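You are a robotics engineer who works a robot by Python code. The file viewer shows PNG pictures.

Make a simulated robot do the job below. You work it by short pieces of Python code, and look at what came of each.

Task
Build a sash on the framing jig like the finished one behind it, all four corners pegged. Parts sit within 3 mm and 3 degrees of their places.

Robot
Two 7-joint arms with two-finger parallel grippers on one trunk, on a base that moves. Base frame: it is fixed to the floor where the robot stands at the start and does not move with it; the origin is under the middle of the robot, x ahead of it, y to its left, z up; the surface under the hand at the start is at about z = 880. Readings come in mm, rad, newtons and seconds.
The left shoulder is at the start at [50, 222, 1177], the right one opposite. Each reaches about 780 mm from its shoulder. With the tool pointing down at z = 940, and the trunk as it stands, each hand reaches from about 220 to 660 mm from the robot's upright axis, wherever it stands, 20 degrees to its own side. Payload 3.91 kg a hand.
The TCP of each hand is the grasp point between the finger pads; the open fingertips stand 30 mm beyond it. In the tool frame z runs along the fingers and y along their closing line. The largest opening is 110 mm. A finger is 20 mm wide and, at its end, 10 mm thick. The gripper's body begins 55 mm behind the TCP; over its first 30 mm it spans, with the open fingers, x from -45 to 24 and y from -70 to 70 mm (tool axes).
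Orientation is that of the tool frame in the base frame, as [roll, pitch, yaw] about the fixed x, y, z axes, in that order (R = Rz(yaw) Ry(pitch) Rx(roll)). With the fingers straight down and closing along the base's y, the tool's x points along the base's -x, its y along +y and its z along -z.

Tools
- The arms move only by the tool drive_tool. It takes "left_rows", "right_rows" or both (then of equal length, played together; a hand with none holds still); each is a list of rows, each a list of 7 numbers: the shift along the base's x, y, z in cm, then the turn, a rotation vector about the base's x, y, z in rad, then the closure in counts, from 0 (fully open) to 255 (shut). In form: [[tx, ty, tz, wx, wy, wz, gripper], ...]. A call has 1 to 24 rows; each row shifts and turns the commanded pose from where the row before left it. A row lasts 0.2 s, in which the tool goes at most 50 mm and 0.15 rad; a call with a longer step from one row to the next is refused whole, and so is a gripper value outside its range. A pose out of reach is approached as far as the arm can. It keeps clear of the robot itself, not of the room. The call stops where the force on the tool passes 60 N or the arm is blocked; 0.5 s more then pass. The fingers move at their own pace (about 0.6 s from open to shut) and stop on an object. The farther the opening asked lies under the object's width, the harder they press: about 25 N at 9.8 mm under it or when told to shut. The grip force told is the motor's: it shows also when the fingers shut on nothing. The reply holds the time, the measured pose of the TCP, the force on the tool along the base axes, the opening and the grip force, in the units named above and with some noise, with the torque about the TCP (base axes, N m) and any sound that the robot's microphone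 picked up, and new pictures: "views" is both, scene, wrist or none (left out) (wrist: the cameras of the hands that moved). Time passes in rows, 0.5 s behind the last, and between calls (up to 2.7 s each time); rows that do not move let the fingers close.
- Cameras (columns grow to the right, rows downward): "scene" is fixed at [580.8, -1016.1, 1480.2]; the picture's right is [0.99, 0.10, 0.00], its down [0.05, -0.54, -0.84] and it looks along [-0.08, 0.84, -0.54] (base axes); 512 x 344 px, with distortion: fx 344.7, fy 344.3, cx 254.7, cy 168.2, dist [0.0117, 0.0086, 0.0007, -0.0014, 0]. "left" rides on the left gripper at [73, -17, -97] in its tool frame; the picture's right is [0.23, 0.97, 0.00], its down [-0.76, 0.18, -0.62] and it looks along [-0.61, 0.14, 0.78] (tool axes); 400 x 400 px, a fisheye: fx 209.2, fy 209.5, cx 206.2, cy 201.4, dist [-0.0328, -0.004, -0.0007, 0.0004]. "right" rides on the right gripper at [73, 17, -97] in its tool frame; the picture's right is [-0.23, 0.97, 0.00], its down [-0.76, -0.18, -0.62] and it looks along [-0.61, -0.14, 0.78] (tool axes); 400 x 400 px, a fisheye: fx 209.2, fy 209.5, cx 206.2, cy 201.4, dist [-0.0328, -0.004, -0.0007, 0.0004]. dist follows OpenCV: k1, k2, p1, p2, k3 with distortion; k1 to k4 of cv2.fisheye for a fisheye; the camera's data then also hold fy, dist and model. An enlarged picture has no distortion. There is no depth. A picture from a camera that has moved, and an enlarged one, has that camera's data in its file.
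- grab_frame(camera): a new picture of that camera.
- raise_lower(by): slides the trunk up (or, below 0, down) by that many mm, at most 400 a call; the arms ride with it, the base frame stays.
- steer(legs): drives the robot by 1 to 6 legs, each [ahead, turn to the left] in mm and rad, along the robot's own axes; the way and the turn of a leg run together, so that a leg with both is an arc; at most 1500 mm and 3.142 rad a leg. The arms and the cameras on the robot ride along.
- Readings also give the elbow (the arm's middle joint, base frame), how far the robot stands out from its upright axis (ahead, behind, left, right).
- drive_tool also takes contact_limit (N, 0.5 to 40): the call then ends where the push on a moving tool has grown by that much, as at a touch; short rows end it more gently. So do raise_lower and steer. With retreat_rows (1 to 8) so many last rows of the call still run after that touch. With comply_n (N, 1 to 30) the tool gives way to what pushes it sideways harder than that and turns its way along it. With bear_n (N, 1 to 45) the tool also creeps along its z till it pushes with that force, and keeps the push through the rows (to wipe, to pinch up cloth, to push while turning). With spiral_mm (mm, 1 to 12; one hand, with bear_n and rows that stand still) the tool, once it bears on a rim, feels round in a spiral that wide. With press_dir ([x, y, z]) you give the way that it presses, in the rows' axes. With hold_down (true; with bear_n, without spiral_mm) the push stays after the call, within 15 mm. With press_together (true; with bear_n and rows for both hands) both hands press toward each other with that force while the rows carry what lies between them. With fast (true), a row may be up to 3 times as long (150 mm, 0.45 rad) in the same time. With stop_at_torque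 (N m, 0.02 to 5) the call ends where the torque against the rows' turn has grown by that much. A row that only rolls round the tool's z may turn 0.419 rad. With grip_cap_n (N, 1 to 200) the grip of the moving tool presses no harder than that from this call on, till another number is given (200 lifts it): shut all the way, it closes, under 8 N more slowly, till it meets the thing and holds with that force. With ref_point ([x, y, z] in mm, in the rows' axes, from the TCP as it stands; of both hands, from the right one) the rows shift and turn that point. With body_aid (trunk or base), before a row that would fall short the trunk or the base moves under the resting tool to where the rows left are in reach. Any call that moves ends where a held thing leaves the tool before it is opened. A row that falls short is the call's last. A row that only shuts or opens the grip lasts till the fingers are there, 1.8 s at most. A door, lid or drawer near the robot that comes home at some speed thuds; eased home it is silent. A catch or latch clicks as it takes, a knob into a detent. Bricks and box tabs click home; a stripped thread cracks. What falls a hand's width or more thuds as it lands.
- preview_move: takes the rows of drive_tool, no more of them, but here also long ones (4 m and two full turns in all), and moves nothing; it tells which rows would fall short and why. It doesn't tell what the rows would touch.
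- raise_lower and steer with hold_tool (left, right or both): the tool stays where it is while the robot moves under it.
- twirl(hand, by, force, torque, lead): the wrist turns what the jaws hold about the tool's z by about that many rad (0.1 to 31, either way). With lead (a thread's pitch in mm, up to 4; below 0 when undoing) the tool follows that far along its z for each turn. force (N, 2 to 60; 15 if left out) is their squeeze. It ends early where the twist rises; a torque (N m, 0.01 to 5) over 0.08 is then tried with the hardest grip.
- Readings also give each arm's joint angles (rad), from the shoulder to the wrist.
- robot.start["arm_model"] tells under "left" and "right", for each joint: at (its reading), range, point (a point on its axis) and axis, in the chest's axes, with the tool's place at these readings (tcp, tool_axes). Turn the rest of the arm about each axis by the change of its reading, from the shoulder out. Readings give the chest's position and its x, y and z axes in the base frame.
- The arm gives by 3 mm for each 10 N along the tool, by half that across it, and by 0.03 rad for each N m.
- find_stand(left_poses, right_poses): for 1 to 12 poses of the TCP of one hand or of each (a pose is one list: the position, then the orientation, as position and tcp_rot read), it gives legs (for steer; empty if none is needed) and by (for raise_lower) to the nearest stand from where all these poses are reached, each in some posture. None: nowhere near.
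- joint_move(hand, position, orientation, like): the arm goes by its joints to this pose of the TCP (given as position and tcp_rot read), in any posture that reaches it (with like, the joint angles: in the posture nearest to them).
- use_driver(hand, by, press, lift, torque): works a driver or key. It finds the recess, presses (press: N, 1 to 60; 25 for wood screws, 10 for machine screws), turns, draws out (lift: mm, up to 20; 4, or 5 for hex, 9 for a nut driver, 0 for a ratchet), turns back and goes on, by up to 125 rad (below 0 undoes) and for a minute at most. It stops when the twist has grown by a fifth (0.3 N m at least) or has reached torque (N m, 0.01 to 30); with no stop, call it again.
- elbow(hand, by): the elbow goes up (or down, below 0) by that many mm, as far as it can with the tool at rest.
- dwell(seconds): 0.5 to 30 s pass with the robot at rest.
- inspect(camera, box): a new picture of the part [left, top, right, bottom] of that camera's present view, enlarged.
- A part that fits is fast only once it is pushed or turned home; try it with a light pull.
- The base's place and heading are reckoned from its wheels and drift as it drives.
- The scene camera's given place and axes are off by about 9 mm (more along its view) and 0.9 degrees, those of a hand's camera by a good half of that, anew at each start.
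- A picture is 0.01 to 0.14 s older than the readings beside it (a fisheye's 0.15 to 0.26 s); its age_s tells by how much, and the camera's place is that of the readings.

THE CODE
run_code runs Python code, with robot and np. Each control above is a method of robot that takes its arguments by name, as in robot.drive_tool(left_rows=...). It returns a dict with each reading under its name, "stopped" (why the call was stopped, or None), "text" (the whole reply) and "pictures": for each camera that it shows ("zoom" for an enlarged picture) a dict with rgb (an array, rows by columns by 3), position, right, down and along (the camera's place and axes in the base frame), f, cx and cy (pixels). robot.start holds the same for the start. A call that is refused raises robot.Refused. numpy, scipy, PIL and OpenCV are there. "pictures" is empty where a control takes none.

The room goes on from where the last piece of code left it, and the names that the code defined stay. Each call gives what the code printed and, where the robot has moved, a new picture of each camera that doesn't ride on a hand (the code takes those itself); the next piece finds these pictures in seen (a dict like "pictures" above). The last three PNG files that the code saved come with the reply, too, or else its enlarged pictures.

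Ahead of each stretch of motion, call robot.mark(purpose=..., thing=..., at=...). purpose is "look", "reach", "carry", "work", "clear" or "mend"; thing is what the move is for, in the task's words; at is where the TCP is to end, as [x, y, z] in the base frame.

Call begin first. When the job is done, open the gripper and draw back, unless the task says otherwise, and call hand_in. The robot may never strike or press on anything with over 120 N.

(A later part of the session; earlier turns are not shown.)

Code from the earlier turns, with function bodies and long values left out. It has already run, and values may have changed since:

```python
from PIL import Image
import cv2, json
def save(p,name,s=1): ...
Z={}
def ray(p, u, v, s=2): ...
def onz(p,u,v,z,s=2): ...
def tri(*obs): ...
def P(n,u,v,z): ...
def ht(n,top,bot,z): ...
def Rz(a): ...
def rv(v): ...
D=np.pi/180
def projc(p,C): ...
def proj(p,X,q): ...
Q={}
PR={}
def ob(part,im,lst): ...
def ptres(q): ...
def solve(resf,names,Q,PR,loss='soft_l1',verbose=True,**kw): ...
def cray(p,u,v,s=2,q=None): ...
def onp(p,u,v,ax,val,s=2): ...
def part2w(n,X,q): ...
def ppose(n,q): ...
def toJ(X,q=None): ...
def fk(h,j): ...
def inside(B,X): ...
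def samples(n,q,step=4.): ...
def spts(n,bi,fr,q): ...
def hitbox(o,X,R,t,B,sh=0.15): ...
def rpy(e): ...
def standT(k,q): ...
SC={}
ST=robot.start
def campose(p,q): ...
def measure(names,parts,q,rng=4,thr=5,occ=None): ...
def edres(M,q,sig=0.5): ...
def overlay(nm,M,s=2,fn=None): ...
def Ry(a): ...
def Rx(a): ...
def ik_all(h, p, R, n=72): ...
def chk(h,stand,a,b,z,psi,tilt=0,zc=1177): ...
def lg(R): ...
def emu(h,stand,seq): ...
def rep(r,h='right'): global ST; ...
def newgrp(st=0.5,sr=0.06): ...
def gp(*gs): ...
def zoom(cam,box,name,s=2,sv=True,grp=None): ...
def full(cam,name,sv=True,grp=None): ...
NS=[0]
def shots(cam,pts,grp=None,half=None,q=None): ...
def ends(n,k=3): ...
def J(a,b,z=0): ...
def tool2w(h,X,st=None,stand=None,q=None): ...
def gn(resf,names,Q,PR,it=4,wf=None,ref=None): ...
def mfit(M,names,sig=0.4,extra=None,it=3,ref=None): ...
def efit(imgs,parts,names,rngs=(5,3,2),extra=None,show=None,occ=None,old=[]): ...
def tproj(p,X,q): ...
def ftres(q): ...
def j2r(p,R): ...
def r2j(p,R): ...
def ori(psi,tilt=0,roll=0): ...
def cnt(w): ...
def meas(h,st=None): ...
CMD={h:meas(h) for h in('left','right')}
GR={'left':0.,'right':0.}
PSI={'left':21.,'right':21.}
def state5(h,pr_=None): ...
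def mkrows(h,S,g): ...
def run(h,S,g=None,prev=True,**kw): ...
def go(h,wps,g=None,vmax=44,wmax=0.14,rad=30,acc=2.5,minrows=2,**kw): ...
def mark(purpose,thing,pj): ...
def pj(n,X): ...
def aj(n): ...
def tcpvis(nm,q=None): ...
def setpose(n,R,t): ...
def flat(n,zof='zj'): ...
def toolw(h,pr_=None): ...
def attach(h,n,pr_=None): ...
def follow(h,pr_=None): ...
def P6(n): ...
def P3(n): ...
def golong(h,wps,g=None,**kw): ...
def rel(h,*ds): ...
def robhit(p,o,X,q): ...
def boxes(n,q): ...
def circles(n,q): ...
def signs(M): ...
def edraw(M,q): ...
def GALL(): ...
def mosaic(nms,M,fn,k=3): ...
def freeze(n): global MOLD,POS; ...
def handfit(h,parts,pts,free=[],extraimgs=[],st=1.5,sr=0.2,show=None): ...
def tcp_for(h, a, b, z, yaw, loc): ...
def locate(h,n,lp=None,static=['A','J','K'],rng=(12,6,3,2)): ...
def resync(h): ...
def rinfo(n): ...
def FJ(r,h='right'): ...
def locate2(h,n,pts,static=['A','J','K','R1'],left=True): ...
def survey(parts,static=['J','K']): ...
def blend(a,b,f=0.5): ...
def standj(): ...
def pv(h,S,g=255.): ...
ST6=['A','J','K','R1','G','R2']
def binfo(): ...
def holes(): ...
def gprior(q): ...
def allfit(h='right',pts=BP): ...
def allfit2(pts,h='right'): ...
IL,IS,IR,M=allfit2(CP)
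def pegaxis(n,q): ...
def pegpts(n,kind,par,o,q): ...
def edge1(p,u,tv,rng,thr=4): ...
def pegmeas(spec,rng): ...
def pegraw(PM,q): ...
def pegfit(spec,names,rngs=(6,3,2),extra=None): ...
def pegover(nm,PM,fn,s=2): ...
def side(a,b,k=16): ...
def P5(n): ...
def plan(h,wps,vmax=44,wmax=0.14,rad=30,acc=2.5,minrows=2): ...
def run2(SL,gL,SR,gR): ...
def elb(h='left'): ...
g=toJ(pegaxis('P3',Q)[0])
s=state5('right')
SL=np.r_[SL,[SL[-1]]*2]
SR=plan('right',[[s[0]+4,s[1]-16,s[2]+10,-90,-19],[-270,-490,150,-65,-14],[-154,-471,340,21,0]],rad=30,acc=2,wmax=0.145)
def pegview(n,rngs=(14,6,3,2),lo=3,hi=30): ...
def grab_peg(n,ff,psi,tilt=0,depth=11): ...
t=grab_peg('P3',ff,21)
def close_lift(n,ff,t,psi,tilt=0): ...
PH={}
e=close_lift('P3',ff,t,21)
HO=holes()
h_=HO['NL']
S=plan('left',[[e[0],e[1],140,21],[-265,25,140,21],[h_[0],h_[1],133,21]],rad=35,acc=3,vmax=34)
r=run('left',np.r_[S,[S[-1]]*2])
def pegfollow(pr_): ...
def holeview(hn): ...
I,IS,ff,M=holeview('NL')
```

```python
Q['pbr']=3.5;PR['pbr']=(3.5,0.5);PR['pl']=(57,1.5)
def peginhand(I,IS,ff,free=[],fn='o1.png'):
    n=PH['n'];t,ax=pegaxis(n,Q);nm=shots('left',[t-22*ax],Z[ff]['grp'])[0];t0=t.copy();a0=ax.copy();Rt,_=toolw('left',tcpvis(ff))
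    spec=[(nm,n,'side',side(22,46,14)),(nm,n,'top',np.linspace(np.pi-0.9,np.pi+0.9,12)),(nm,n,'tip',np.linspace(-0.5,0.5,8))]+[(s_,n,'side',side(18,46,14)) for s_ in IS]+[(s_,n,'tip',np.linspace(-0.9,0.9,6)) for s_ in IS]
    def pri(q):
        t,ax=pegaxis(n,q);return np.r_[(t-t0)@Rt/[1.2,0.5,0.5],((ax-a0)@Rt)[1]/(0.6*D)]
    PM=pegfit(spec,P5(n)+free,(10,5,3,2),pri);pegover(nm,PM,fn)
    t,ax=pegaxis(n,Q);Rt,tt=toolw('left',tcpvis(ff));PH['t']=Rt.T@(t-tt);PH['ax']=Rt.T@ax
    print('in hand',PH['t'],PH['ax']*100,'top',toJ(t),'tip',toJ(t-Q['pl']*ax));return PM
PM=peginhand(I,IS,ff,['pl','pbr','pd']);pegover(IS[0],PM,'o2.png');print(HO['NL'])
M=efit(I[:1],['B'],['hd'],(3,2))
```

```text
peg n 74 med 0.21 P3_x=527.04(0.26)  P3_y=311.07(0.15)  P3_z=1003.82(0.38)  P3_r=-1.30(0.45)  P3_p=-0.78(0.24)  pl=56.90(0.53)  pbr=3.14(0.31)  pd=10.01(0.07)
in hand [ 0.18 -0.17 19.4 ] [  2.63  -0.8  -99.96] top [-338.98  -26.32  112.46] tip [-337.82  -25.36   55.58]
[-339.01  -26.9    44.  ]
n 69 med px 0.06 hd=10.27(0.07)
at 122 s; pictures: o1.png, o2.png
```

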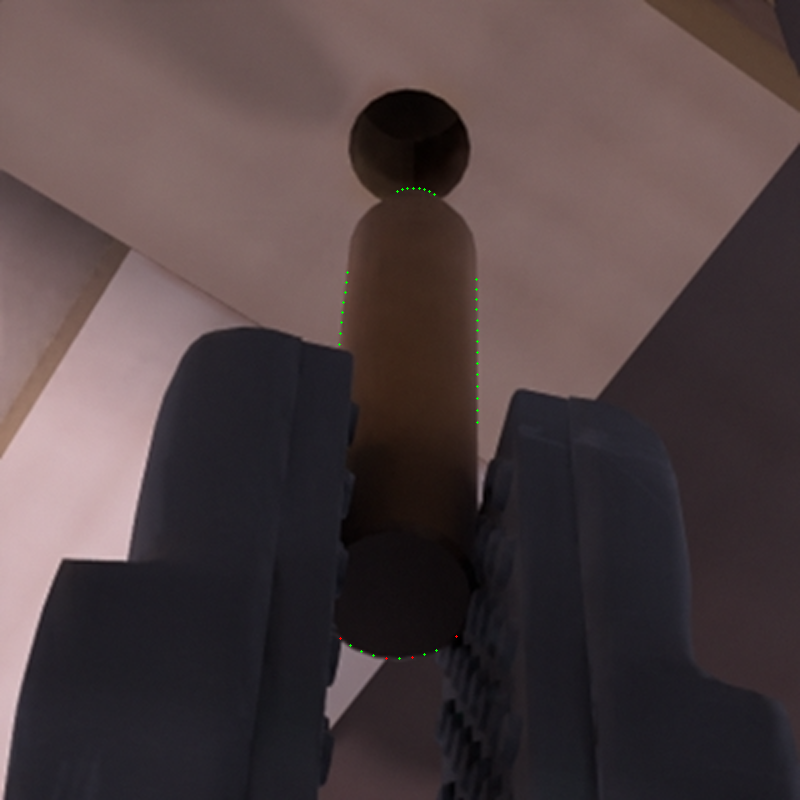

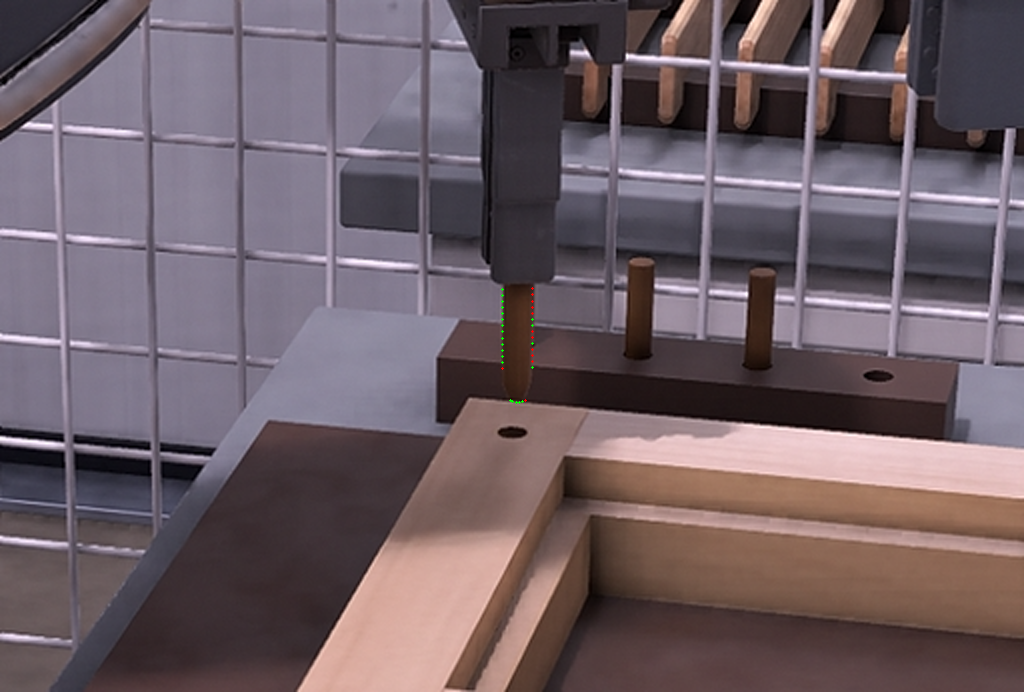

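```python
Q['pl']=57;Q['pd']=10;Q['pbr']=3.1
CMD['left']=tcpvis(ff)
r=run('left',rel('left',[-0.3,-0.5,-2],[-0.3,-0.6,-4],[0,0,-4],[0,0,-3],[0,0,-2],[0,0,-2],[0]),contact_limit=6);print(FJ(r,'left'))
I,IS,ff,M=holeview('NL');t,ax=pegaxis('P3',Q);print(toJ(t),toJ(t-57*ax));overlay(I[0],M,fn='o1.png');save(Z[IS[0]],'o3.png',2)
```

```text
t 123.2 stop: None | pos [522.8, 317.4, 1006.5] [-3.141, -0.003, -2.923] F [-1.0, 0.4, 0.0] M [-0.03, -0.02, 0.01] open 8.6 gf 24.8
   j cmd [-339.44, -27.21, 114.85, 20.68, -0.08, 0.02] meas [-339.4, -27.81, 115.14, 20.61, -0.15, -0.09] chest z 1176.4 ["left joints allow a turn about the tool's z of: [1.222, -5.061]"]
[-1.05  0.26  0.  ]
n 770 med px 0.14 
n 386 med px 0.11 
vis [-339.6   -28.08  115.57   20.6    -0.22   -0.03]
[-339.79  -28.31   96.18] [-338.77  -27.39   39.2 ]
at 123 s; pictures: scene, o1.png, o3.png
```

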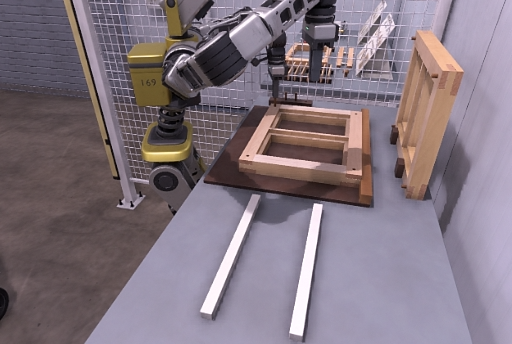

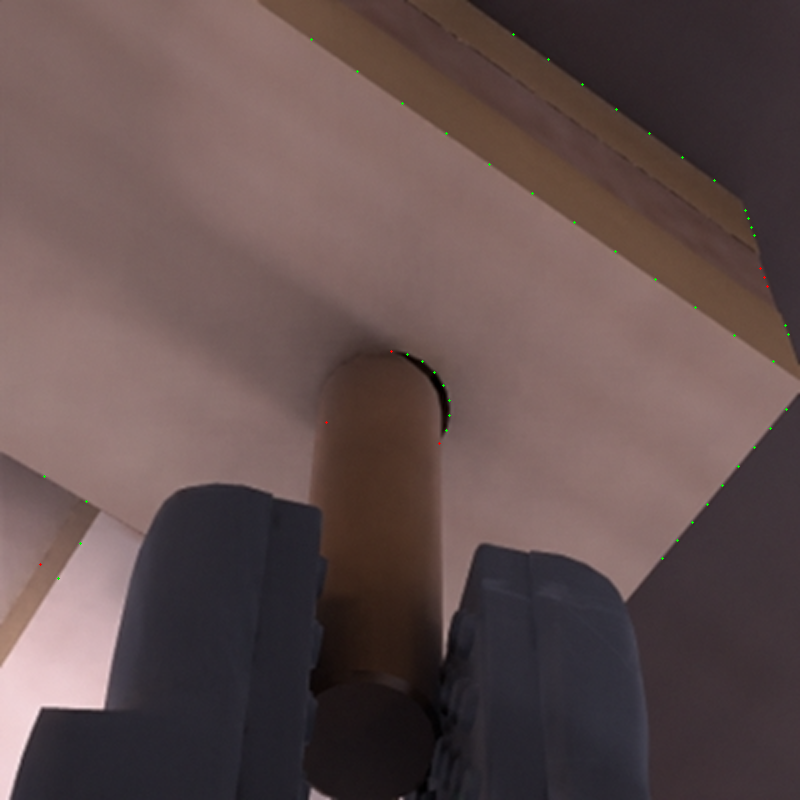

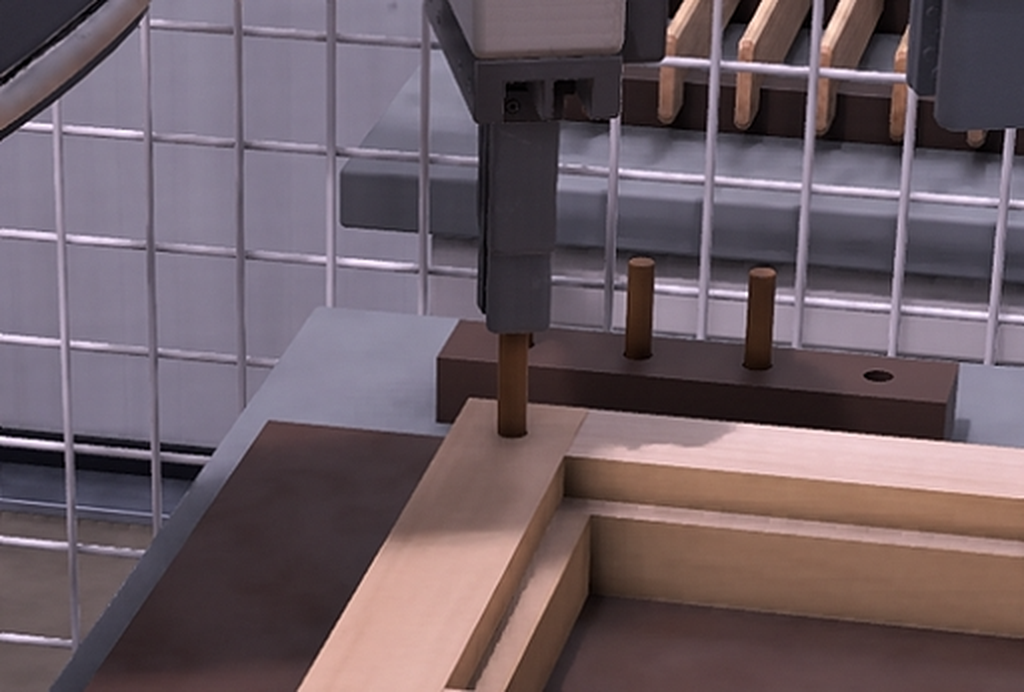

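```python
CMD['left']=tcpvis(ff);mark('work','peg in the near left corner',HO['NL']+[0,0,32])
r=run('left',rel('left',[0.15,0.35,-1.5],[0.15,0.35,-2.5],[0.1,0.2,-3],*([[0,0,-3.5]]*7),[0,0,-3],[0,0,-2.5],[0,0,-1.5],[0,0,-1],[0],[0]),contact_limit=25);print(FJ(r,'left'))
I,IS,ff,M=holeview('NL');t,ax=pegaxis('P3',Q);print(toJ(t),toJ(t-57*ax));overlay(I[0],M,fn='o1.png');save(Z[IS[0]],'o3.png',2)
```

```text
t 126.6 stop: None | pos [524.4, 317.8, 973.3] [3.14, -0.001, -2.925] F [-0.5, 2.1, 13.6] M [0.12, 0.08, 0.01] open 8.6 gf 25.5
   j cmd [-339.2, -27.18, 76.07, 20.6, -0.22, -0.03] meas [-337.87, -27.19, 81.94, 20.49, -0.09, 0.07] chest z 1178.2 ["left joints allow a turn about the tool's z of: [1.047, -4.712]"]
[-0.79  2.01 13.6 ]
n 573 med px 0.15 
n 286 med px 0.08 
vis [-338.8   -27.37   81.34   20.62    0.      0.12]
[-338.91  -27.55   61.94] [-337.67  -26.48    4.97]
at 127 s; pictures: scene, o1.png, o3.png
```

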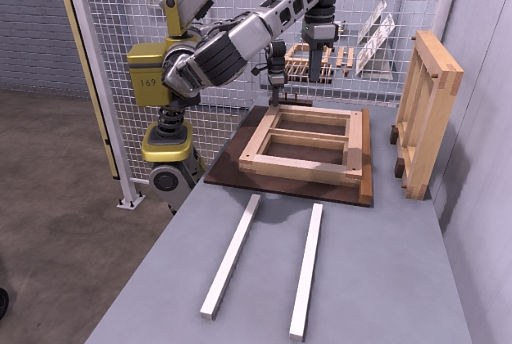

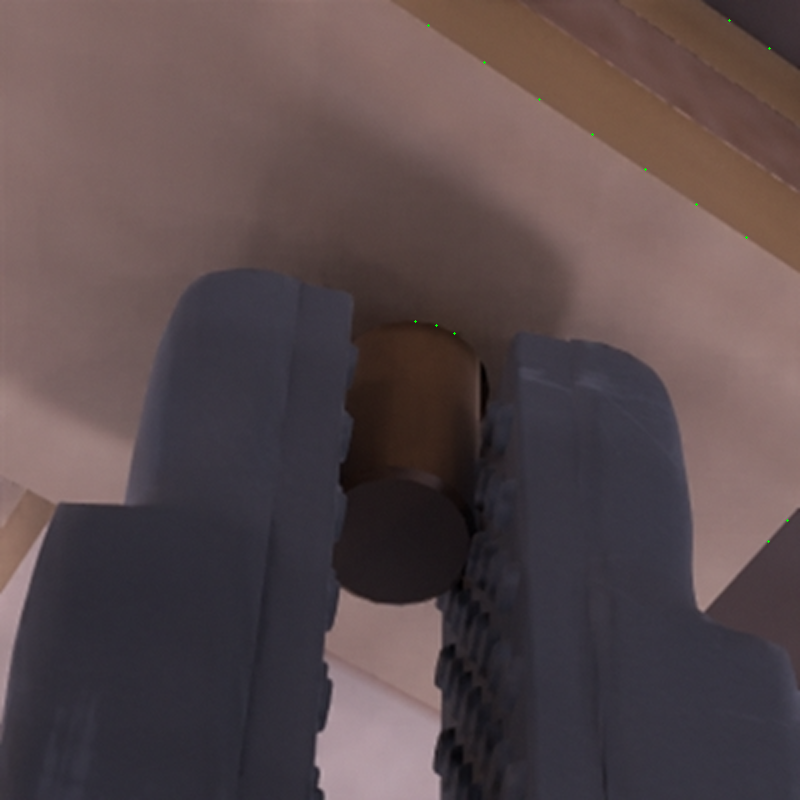

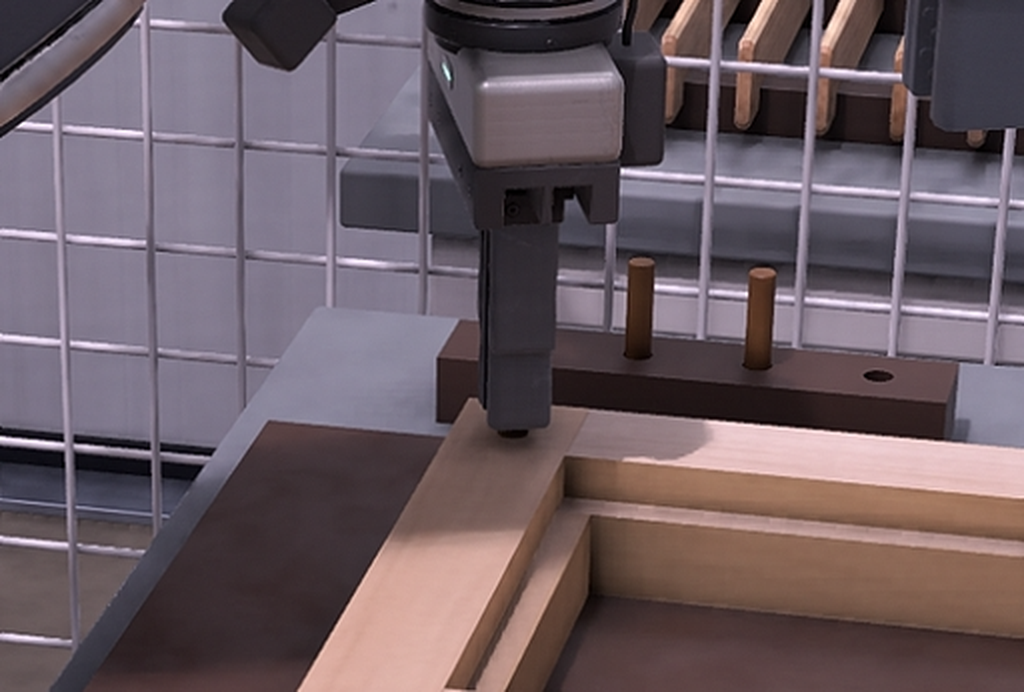

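```python
def pegtop(hn,ff,n=None,fn='o1.png'):
    # height of a peg that stands in its hole, from its top's far rim in the hand camera
    n=n or PH['n'];z=Q[n+'_z'];t=J(*HO[hn]);Q.update({n+'_x':t[0],n+'_y':t[1],n+'_r':0,n+'_p':0})
    nm=shots('left',[pegaxis(n,Q)[0]],Z[ff]['grp'])[0]
    PM=pegfit([(nm,n,'top',np.linspace(np.pi-0.7,np.pi+0.7,14))],[n+'_z'],(14,6,3));pegover(nm,PM,fn)
    print('proud by hand %.2f, by picture %.2f'%(z-Q['zj']-44,Q[n+'_z']-Q['zj']-44))
CMD['left']=tcpvis(ff)
r=run('left',rel('left',[0,0.2,-1.2],[0,0.2,-1.5],[0,0,-1.5],[0,0,-1.5],[0,0,-1.3],[0],[0]),contact_limit=25);print(FJ(r,'left'))
I,IS,ff,M=holeview('NL');pegtop('NL',ff)
```

```text
t 128.2 stop: None | pos [525.4, 319.5, 966.8] [3.142, 0.001, -2.926] F [-2.7, 1.2, 15.2] M [0.04, 0.07, 0.02] open 8.6 gf 24.5
   j cmd [-338.8, -26.97, 74.34, 20.62, 0.0, 0.12] meas [-337.12, -25.37, 75.44, 20.44, 0.06, -0.0] chest z 1178.2 ["left joints allow a turn about the tool's z of: [1.047, -4.712]"]
[-2.84  0.81 15.2 ]
n 541 med px 0.13 
n 256 med px 0.08 
vis [-338.13  -26.74   76.01   20.6     0.13    0.15]
Traceback (most recent call last):
  File "code21", line 14, in gn
    r0=f(x);Jm=np.stack([(f(x+1e-6*e)-r0)/1e-6 for e in np.eye(len(x))],1);dx=np.zeros(len(x))
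  File "code21", line 12, in f
    q=dict(Q);q.update(zip(names,x));return np.r_[resf(q),(x-mu)/sg]
                                                  ~~~~^^^
  File "code65", line 40, in <lambda>
    sd=gn((lambda q:pegraw(PM,q)) if extra is None else (lambda q:np.r_[pegraw(PM,q),extra(q)]),names,Q,PR,3,wf)
                    ~~~~~~^^^^^^
  File "code65", line 34, in pegraw
    return np.concatenate(out)
           ~~~~~~~~~~~~~~^^^^^
ValueError: need at least one array to concatenate
at 128 s; pictures: scene, 915_zoom.png, 917_zoom.png, 919_zoom.png
```

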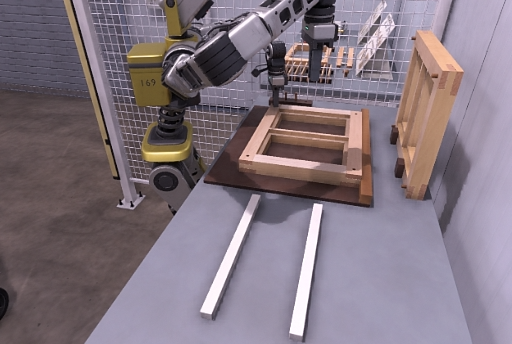

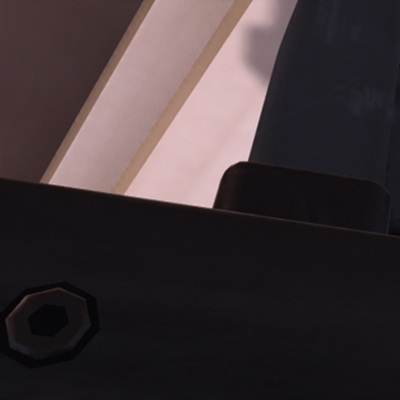

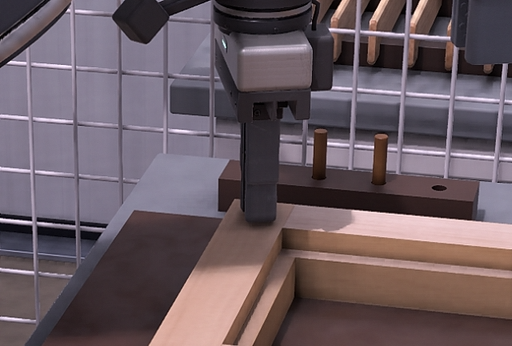

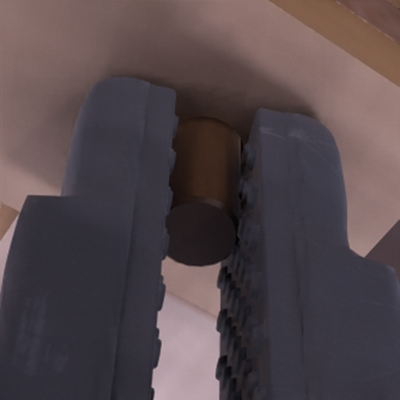

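```python
edge1.__defaults__=(1.5,)
Q['P3_z']=Q['zj']+62;pegtop('NL',ff)
z=zoom('scene',[400,58,466,102],'mp');z2=zoom('scene',[375,165,441,209],'mq')
for nm,c in(('mp',[27,339]),('mq',[27,21])):
    im=cv2.resize(Z[nm]['rgb'],None,fx=6,fy=6,interpolation=cv2.INTER_CUBIC);th=np.linspace(0,2*np.pi,40)
    for x,col in((0,(0,255,0)),(-12,(255,0,0)),(-18,(0,0,255))):
        for a in proj(Z[nm],part2w('M',np.stack([x+0*th,c[0]+5*np.cos(th),c[1]+5*np.sin(th)],1),Q),Q): cv2.circle(im,tuple(np.round((a+.5)*6-.5).astype(int)),1,col,-1)
    u,v=((proj(Z[nm],part2w('M',[-8,*c],Q),Q)[0]+.5)*6).astype(int);Image.fromarray(im[v-200:v+200,max(u-300,0):u+300]).save(nm+'.png')
```

```text
peg n 14 med 0.70 P3_z=953.29(0.11)
proud by hand 18.00, by picture 17.93
at 128 s; pictures: o1.png, mp.png, mq.png
```

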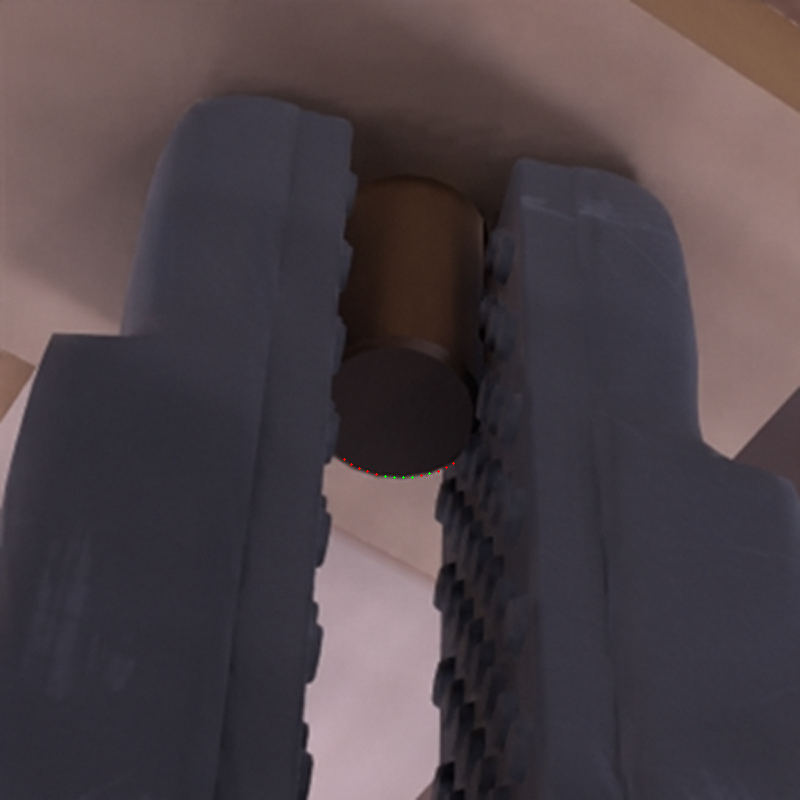

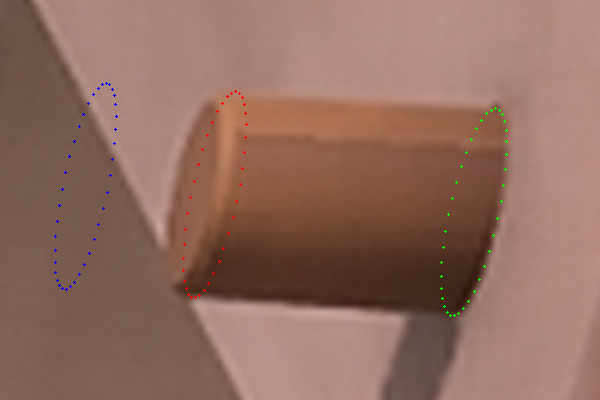

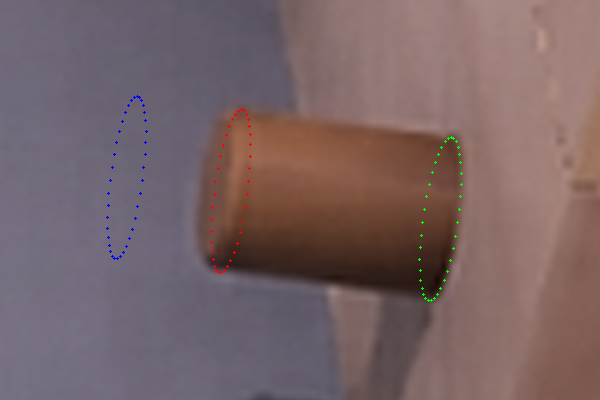

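```python
def over_peg(hn,top,psi,tilt=0):
    h_=HO[hn];s=state5('left');R=ori(psi,tilt);e=np.r_[np.array([h_[0],h_[1],top+5])-30*R[:,2],psi,tilt,0]
    S=plan('left',[e],vmax=12,acc=1,wmax=0.1);S=np.r_[[s],S,[e]]
    return run('left',S,[cnt(18)]*(len(S)-1)+[255.])
CMD['left']=tcpvis(ff)
s=state5('left');s[2]-=4.5;CMD['left']=j2r(s[:3],ori(*s[3:]))   # the aim lies 4.5 mm under the tool at 15 N
r=run('left',rel('left',[0,0,2],[0,0,2.5]));print(FJ(r,'left'))
r=over_peg('NL',62,20.6)
I,IS,ff,M=holeview('NL');overlay(I[0],M,fn='o1.png');save(Z[IS[0]],'o3.png',2)
```

```text
t 128.8 stop: None | pos [525.4, 319.5, 966.8] [3.142, 0.001, -2.926] F [0.8, 0.8, 6.7] M [0.1, -0.12, -0.01] open 8.6 gf 25.1
   j cmd [-338.13, -26.74, 76.01, 20.6, 0.13, 0.15] meas [-337.12, -25.37, 75.44, 20.44, 0.06, -0.0] chest z 1175.1 ["left joints allow a turn about the tool's z of: [1.047, -4.712]"]
[0.68 0.9  6.7 ]
t 131.1 stop: None | pos [522.6, 319.2, 986.3] [-3.135, -0.003, -2.925] F [0.0, -0.4, -0.8] M [0.01, 0.0, 0.0] open 0.0 gf 19.5
   j cmd [-339.01, -26.9, 97.0, 20.6, 0.0, 0.0] meas [-339.85, -26.06, 94.94, 20.49, -0.03, -0.41] chest z 1175.3 ["left joints allow a turn about the tool's z of: [1.047, -5.061]"]
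n 669 med px 0.14 
n 356 med px 0.08 
vis [-340.57  -26.25   94.97   20.58   -0.11   -0.48]
at 131 s; pictures: scene, o1.png, o3.png
```

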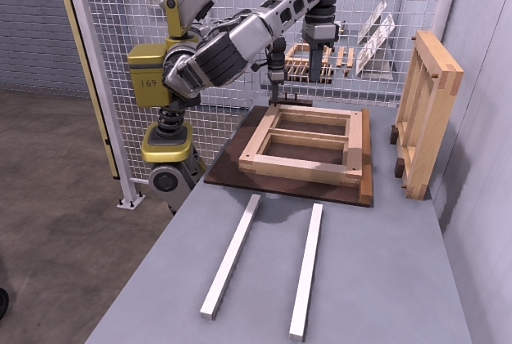

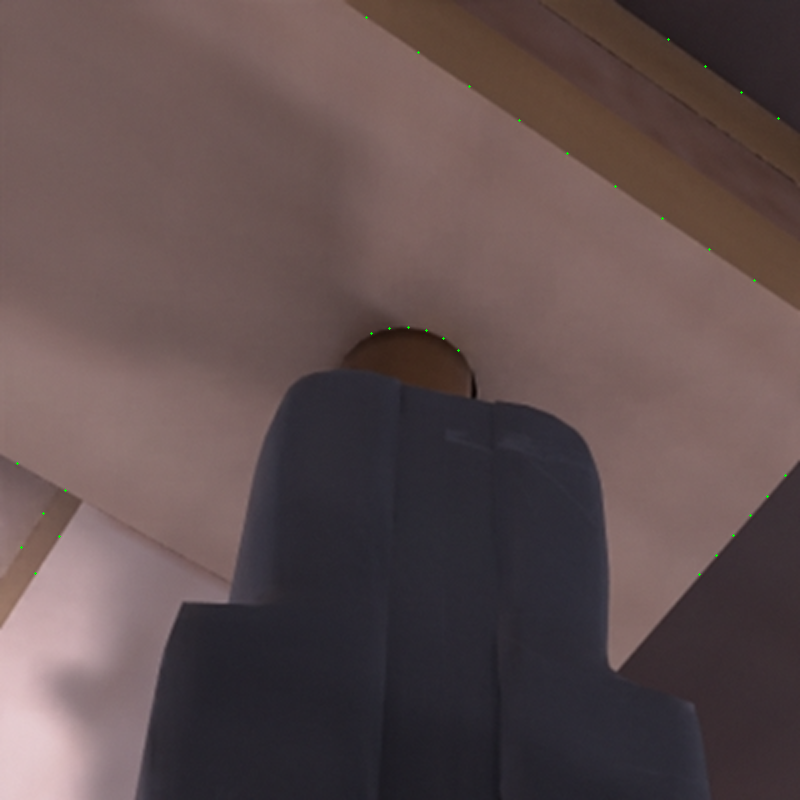

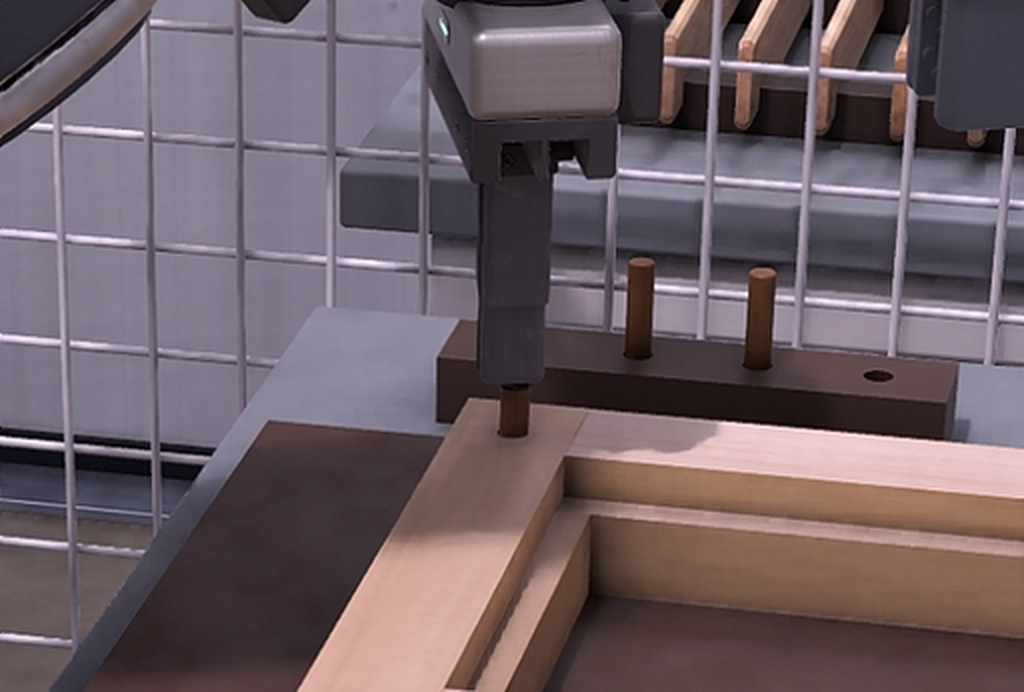

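```python
CMD['left']=tcpvis(ff)
r=run('left',rel('left',[0.6,-0.2,-1.5],[0.4,-0.1,-2],*([[0,0,-2]]*8),[0],[0]),contact_limit=40);print(FJ(r,'left'))
I,IS,ff,M=holeview('NL');overlay(I[0],M,fn='o1.png');save(Z[IS[0]],'o3.png',2)
```

```text
t 133.7 stop: None | pos [523.1, 318.2, 978.1] [-3.135, 0.002, -2.922] F [-3.8, 2.4, 25.2] M [0.14, 0.11, -0.01] open 0.0 gf 19.9
   j cmd [-339.57, -26.55, 75.47, 20.58, -0.11, -0.48] meas [-339.22, -26.98, 86.74, 20.66, 0.24, -0.31] chest z 1175.5 ["left joints allow a turn about the tool's z of: [1.047, -4.712]", 'heard: snap']
[-4.1   1.84 25.2 ]
n 612 med px 0.15 
n 309 med px 0.08 
vis [-339.63  -26.88   86.46   20.61    0.22   -0.29]
at 134 s; pictures: scene, o1.png, o3.png
```

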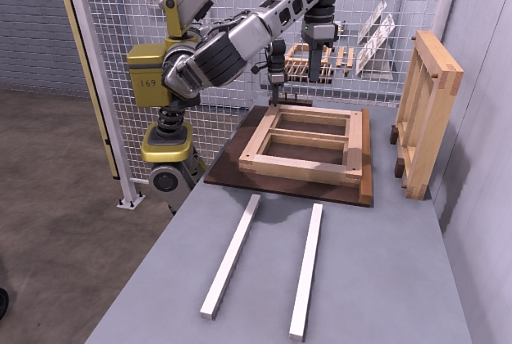

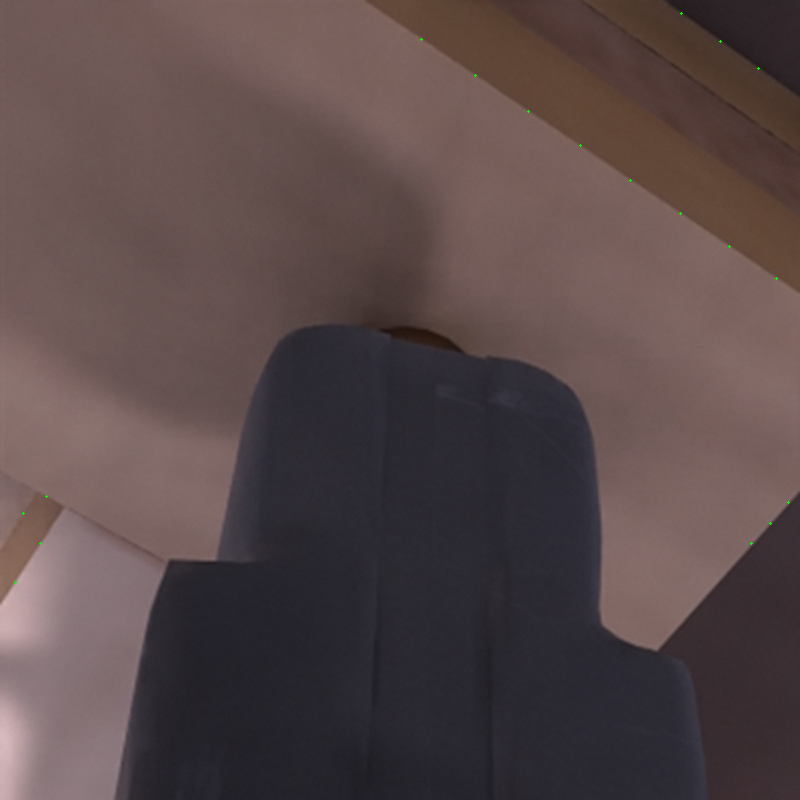

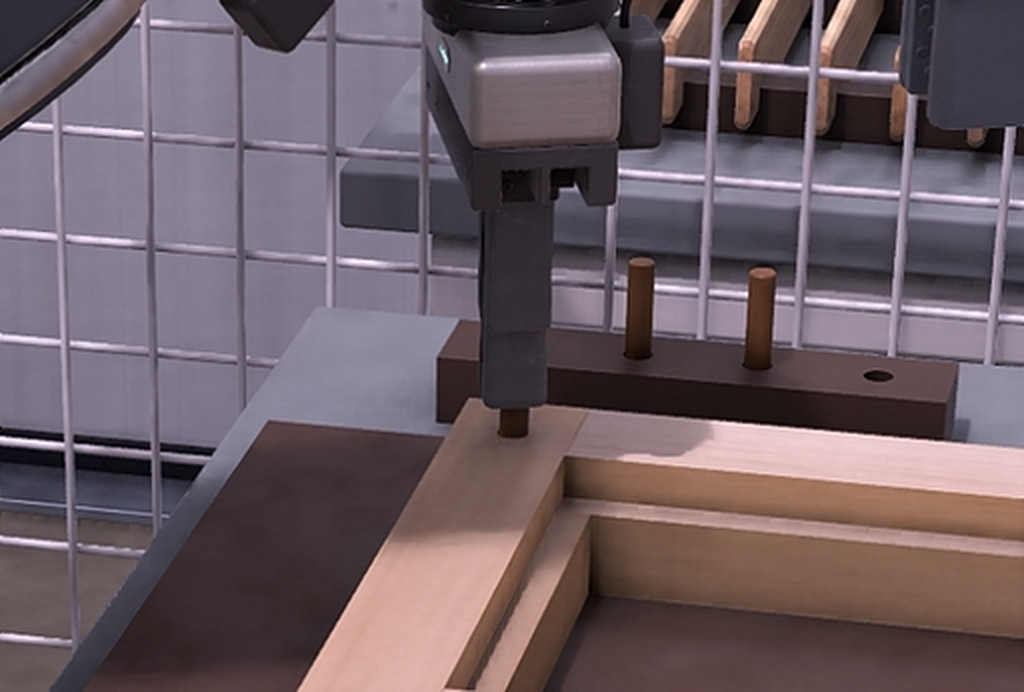

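```python
def around_peg(hn,psi,tilt=0):
    # from pressing on the head: unload, open, come down round the head
    h_=HO[hn];R=ori(psi,tilt);lo=47+10*abs(np.sin(tilt*D))
    s=state5('left');up=np.r_[np.array([h_[0],h_[1],60+5*abs(np.sin(tilt*D))])-30*R[:,2],psi,tilt,0];dn=np.r_[np.array([h_[0],h_[1],lo])-30*R[:,2],psi,tilt,0]
    S=np.array([s+(up-s)*f for f in(0.3,0.7,1,1)]+[up+(dn-up)*f for f in(0.2,0.5,0.8,1,1)])
    return run('left',S,[255.]*3+[cnt(20)]*6,contact_limit=40)
r=around_peg('NL',20.6);print(FJ(r,'left'))
I,IS,ff,M=holeview('NL');Q['P3_z']=Q['zj']+57;pegtop('NL',ff)
```

```text
t 136.1 stop: None | pos [525.1, 317.4, 967.6] [3.138, 0.0, -2.923] F [0.2, 0.5, 0.0] M [0.0, 0.01, -0.04] open 20.0 gf 0.2
   j cmd [-339.01, -26.9, 77.0, 20.6, 0.0, 0.0] meas [-337.12, -27.49, 76.24, 20.61, -0.07, 0.19] chest z 1175.8 ["left joints allow a turn about the tool's z of: [1.222, -4.712]"]
[0.13 0.52 0.  ]
n 514 med px 0.13 
n 239 med px 0.06 
vis [-338.25  -27.88   77.06   20.62   -0.19    0.26]
peg n 14 med 1.47 P3_z=947.28(0.15)
proud by hand 13.00, by picture 11.91
at 136 s; pictures: scene, o1.png
```

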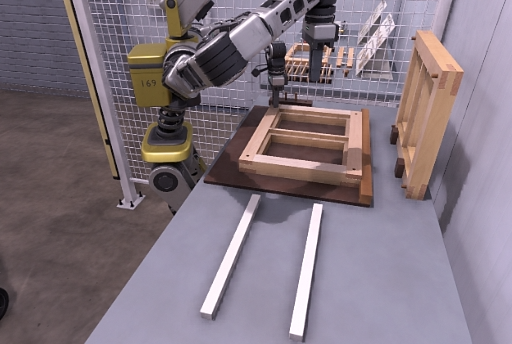

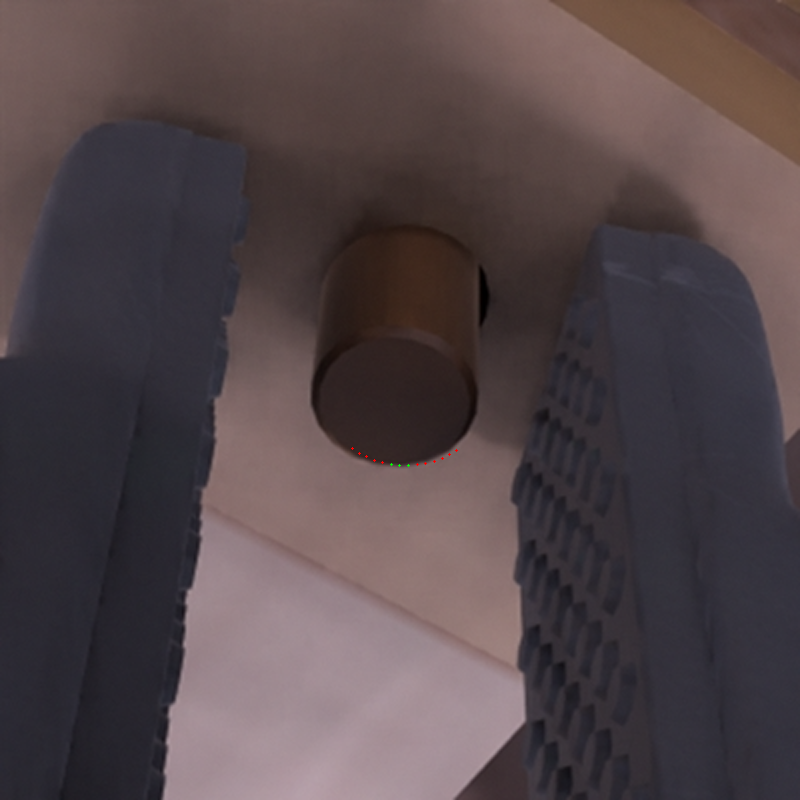

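```python
def pull(hn,ff,dy):
    CMD['left']=tcpvis(ff);s=state5('left');y=ori(*s[3:])[:,1]
    r=run('left',rel('left',y*dy,[0],[0]),[cnt(16),255.,255.]);f0=FJ(r,'left')
    r=run('left',rel('left',[0,0,0.6],[0,0,0.6],[0,0,0.5],[0],[0],[0]),contact_limit=8);f1=FJ(r,'left');print('pull',f0,f1)
    return r
r=pull('NL',ff,0.5)
I,IS,ff,M=holeview('NL');Q['P3_z']=Q['zj']+57;pegtop('NL',ff)
```

```text
t 137.3 stop: None | pos [524.9, 317.6, 967.7] [3.136, 0.0, -2.923] F [0.3, 0.2, 1.0] M [0.0, 0.04, -0.02] open 8.7 gf 24.9
   j cmd [-338.43, -27.42, 77.07, 20.62, -0.19, 0.26] meas [-337.35, -27.32, 76.34, 20.61, -0.11, 0.3] chest z 1175.8 ["left joints allow a turn about the tool's z of: [1.222, -4.712]"]
t 138.7 stop: None | pos [525.1, 317.7, 967.7] [3.136, -0.003, -2.925] F [-2.7, 0.1, 0.2] M [0.0, 0.07, 0.0] open 8.7 gf 25.1
   j cmd [-338.43, -27.42, 78.77, 20.62, -0.19, 0.26] meas [-337.16, -27.19, 76.34, 20.49, -0.27, 0.24] chest z 1175.8 ["left joints allow a turn about the tool's z of: [1.222, -4.712]"]
pull [0.27 0.24 1.  ] [-2.69 -0.28  0.2 ]
n 524 med px 0.14 
n 250 med px 0.08 
vis [-338.41  -27.48   76.51   20.57   -0.28    0.19]
peg n 13 med 1.20 P3_z=947.23(0.15)
proud by hand 13.00, by picture 11.87
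at 139 s; pictures: scene, o1.png
```

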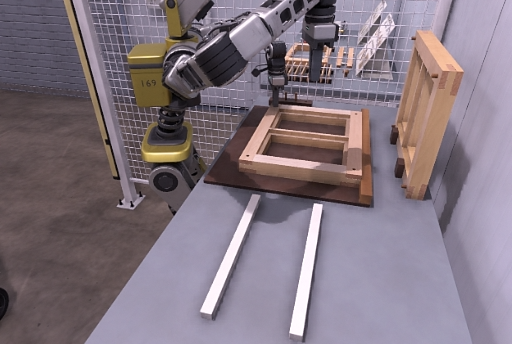

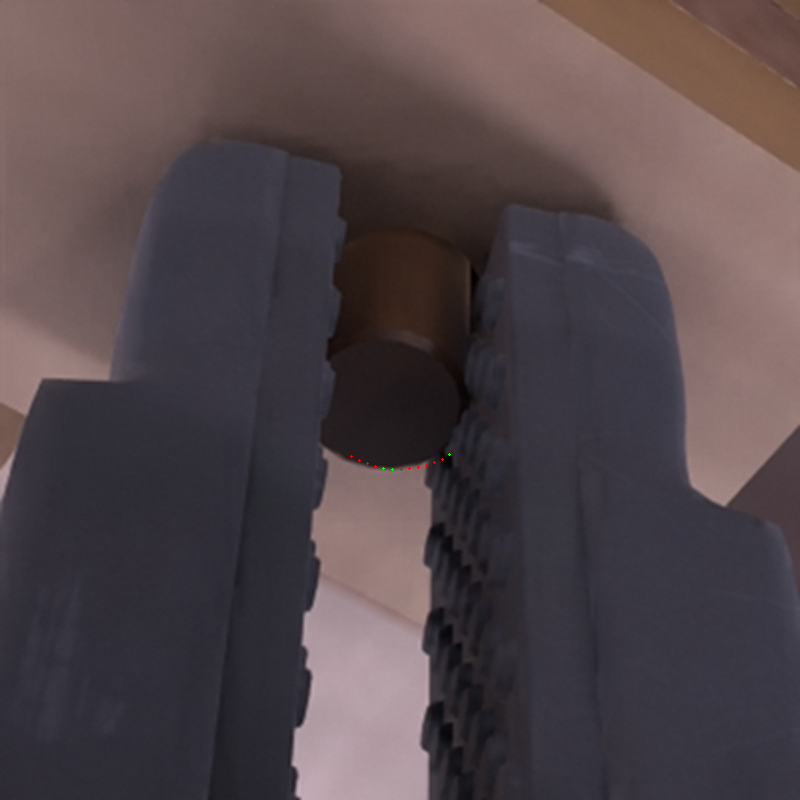

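```python
r=run('left',rel('left',[-0.3,0,0.7],[-0.3,0,0.7],[0,0,0.6],[0],[0]),contact_limit=8);print(FJ(r,'left'))
I,IS,ff,M=holeview('NL');Q['P3_z']=Q['zj']+57;pegtop('NL',ff)
```

```text
t 139.9 stop: None | pos [523.7, 319.2, 969.9] [3.136, -0.002, -2.923] F [-0.7, -0.4, -2.5] M [-0.01, 0.05, -0.01] open 8.7 gf 25.1
   j cmd [-339.03, -27.42, 80.77, 20.62, -0.19, 0.26] meas [-338.76, -25.9, 78.54, 20.61, -0.22, 0.26] chest z 1175.8 ["left joints allow a turn about the tool's z of: [1.222, -4.712]"]
[-0.64 -0.49 -2.5 ]
n 542 med px 0.17 
n 267 med px 0.06 
vis [-338.68  -27.26   76.72   20.61   -0.11    0.01]
peg n 14 med 1.08 P3_z=947.33(0.14)
proud by hand 13.00, by picture 11.97
at 140 s; pictures: scene, o1.png
```

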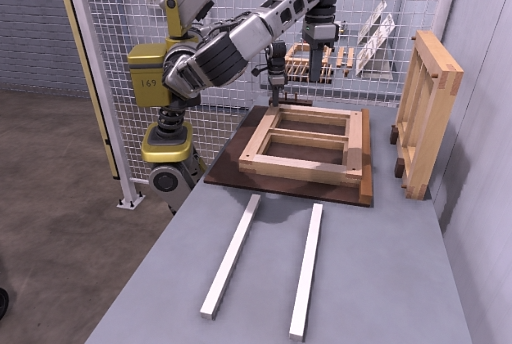

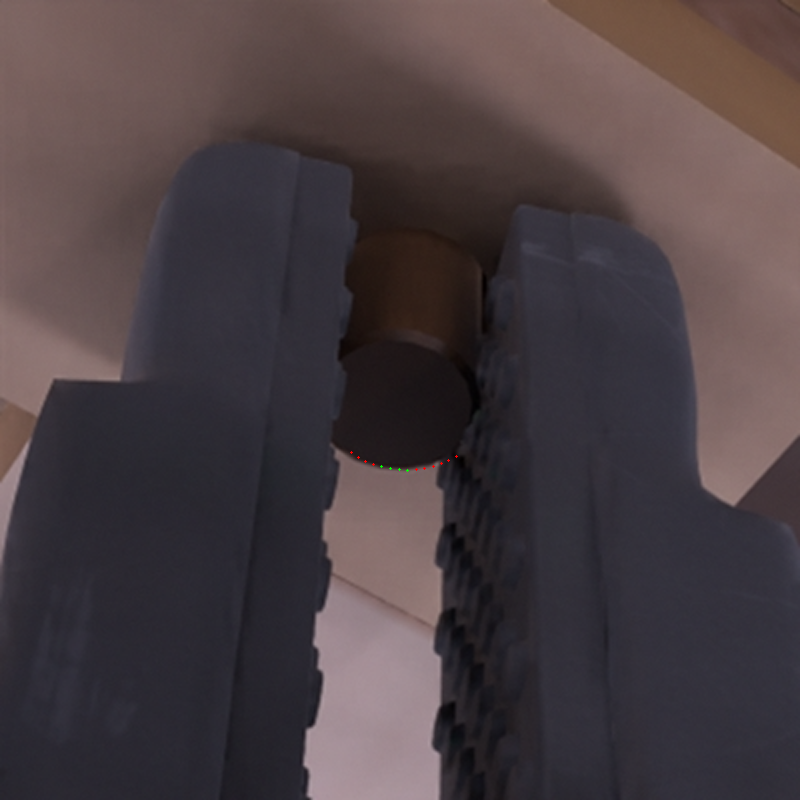

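```python
mark('clear','peg in the near left corner',[-335,-27,140])
r=run('left',rel('left',[0,0,-1.4],[0,0,-1.4],[0]),[255.,255.,cnt(30)])
CMD['left']=meas('left');s=state5('left')
r=go('left',[[s[0],s[1],140,s[3]]],vmax=30,acc=1.5)
mark('reach','peg for the far right corner',[-368,129,69])
r=robot.steer(legs=[[0,float(-39*D)]]);rep(r,'left');print(r['robot x, y, heading'])
STAND=2;SC[2]=SC[1]
for k in 'xya': Q['S2_'+k]=Q['S1_'+k];PR['S2_'+k]=(Q['S1_'+k],5 if k!='a' else 1.5)
S2=['S2_x','S2_y','S2_a'];gl=newgrp(1,0.12);gr=newgrp(1,0.12);AL=ST6+['B']
pts=[J(*h) for h in HO.values()]+[J(-30,-230,30),J(-330,-230,30),J(-180,-27,30),J(-180,-433,30),J(-300,129,10)]
IL=shots('left',pts,gl);fl='l%d_f'%NS[0];IR=shots('right',pts,gr);fr='r%d_f'%NS[0];IS=shots('scene',pts)
efit([fl,fr],AL,S2,(8,4,2));efit(IL+IR,AL,S2+gp(gl,gr),(10,5,3),show=S2)
M=efit(IL+IR+IS,AL,S2+gp(gl,gr)+sum([P3(n) for n in['A','B','R1','R2','G']],[]),(4,2),show=S2,extra=gprior)
print(standj());HO=holes();overlay(fl,[],fn='o1.png');_=overlay(fr,[],fn='o2.png')
```

```text
t 140.8 stop: None | pos [525.3, 318.2, 968.9] [3.138, -0.002, -2.923] F [-0.2, -0.1, -0.1] M [-0.01, 0.0, 0.0] open 30.7 gf 0.0
   j cmd [-339.03, -27.42, 77.97, 20.62, -0.19, 0.26] meas [-337.04, -26.67, 77.54, 20.61, -0.18, 0.15] chest z 1175.9 ["left joints allow a turn about the tool's z of: [1.222, -4.712]"]
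t 142.0 stop: None | pos [526.2, 320.8, 1031.3] [3.14, 0.003, -2.924] F [0.2, -0.6, 0.2] M [0.03, -0.02, -0.02] open 30.7 gf 0.1
   j cmd [-337.04, -26.67, 140.0, 20.61, 0.0, 0.0] meas [-336.51, -23.97, 139.94, 20.55, 0.13, 0.15] chest z 1175.5 ["left joints allow a turn about the tool's z of: [1.047, -4.887]"]
t 144.3 stop: None | pos [583.4, 60.1, 1030.0] [3.141, 0.002, 2.664] F [0.4, 1.5, 0.5] M [0.01, -0.01, -0.01] open 30.7 gf 0.0
[194.8, 110.2, -0.471]
n 2342 med px 0.34 S2_x=0.13(0.06)  S2_y=-3.47(0.18)  S2_a=-0.26(0.02)
n 2790 med px 0.11 S2_x=-0.26(0.77)  S2_y=-3.24(0.79)  S2_a=-0.31(0.08)
n 5410 med px 0.10 S2_x=-0.41(0.77)  S2_y=-3.07(0.79)  S2_a=-0.32(0.08)
(array([-634.81, -279.27,  284.14]), np.float64(-18.33623255942608), array([-657.19, -505.73,  284.16]), array([-517.5 ,  -84.26,  284.11]))
FL [-21.19 -27.32  44.  ] tenon hole off [-2.83  0.08]
FR [ -21.21 -433.32   44.  ] tenon hole off [-0.18 -0.38]
NL [-338.97  -26.82   44.  ] tenon hole off [-3.05 -0.38]
NR [-339.46 -432.82   44.  ] tenon hole off [0.07 0.02]
at 144 s; pictures: scene, o1.png, o2.png
```

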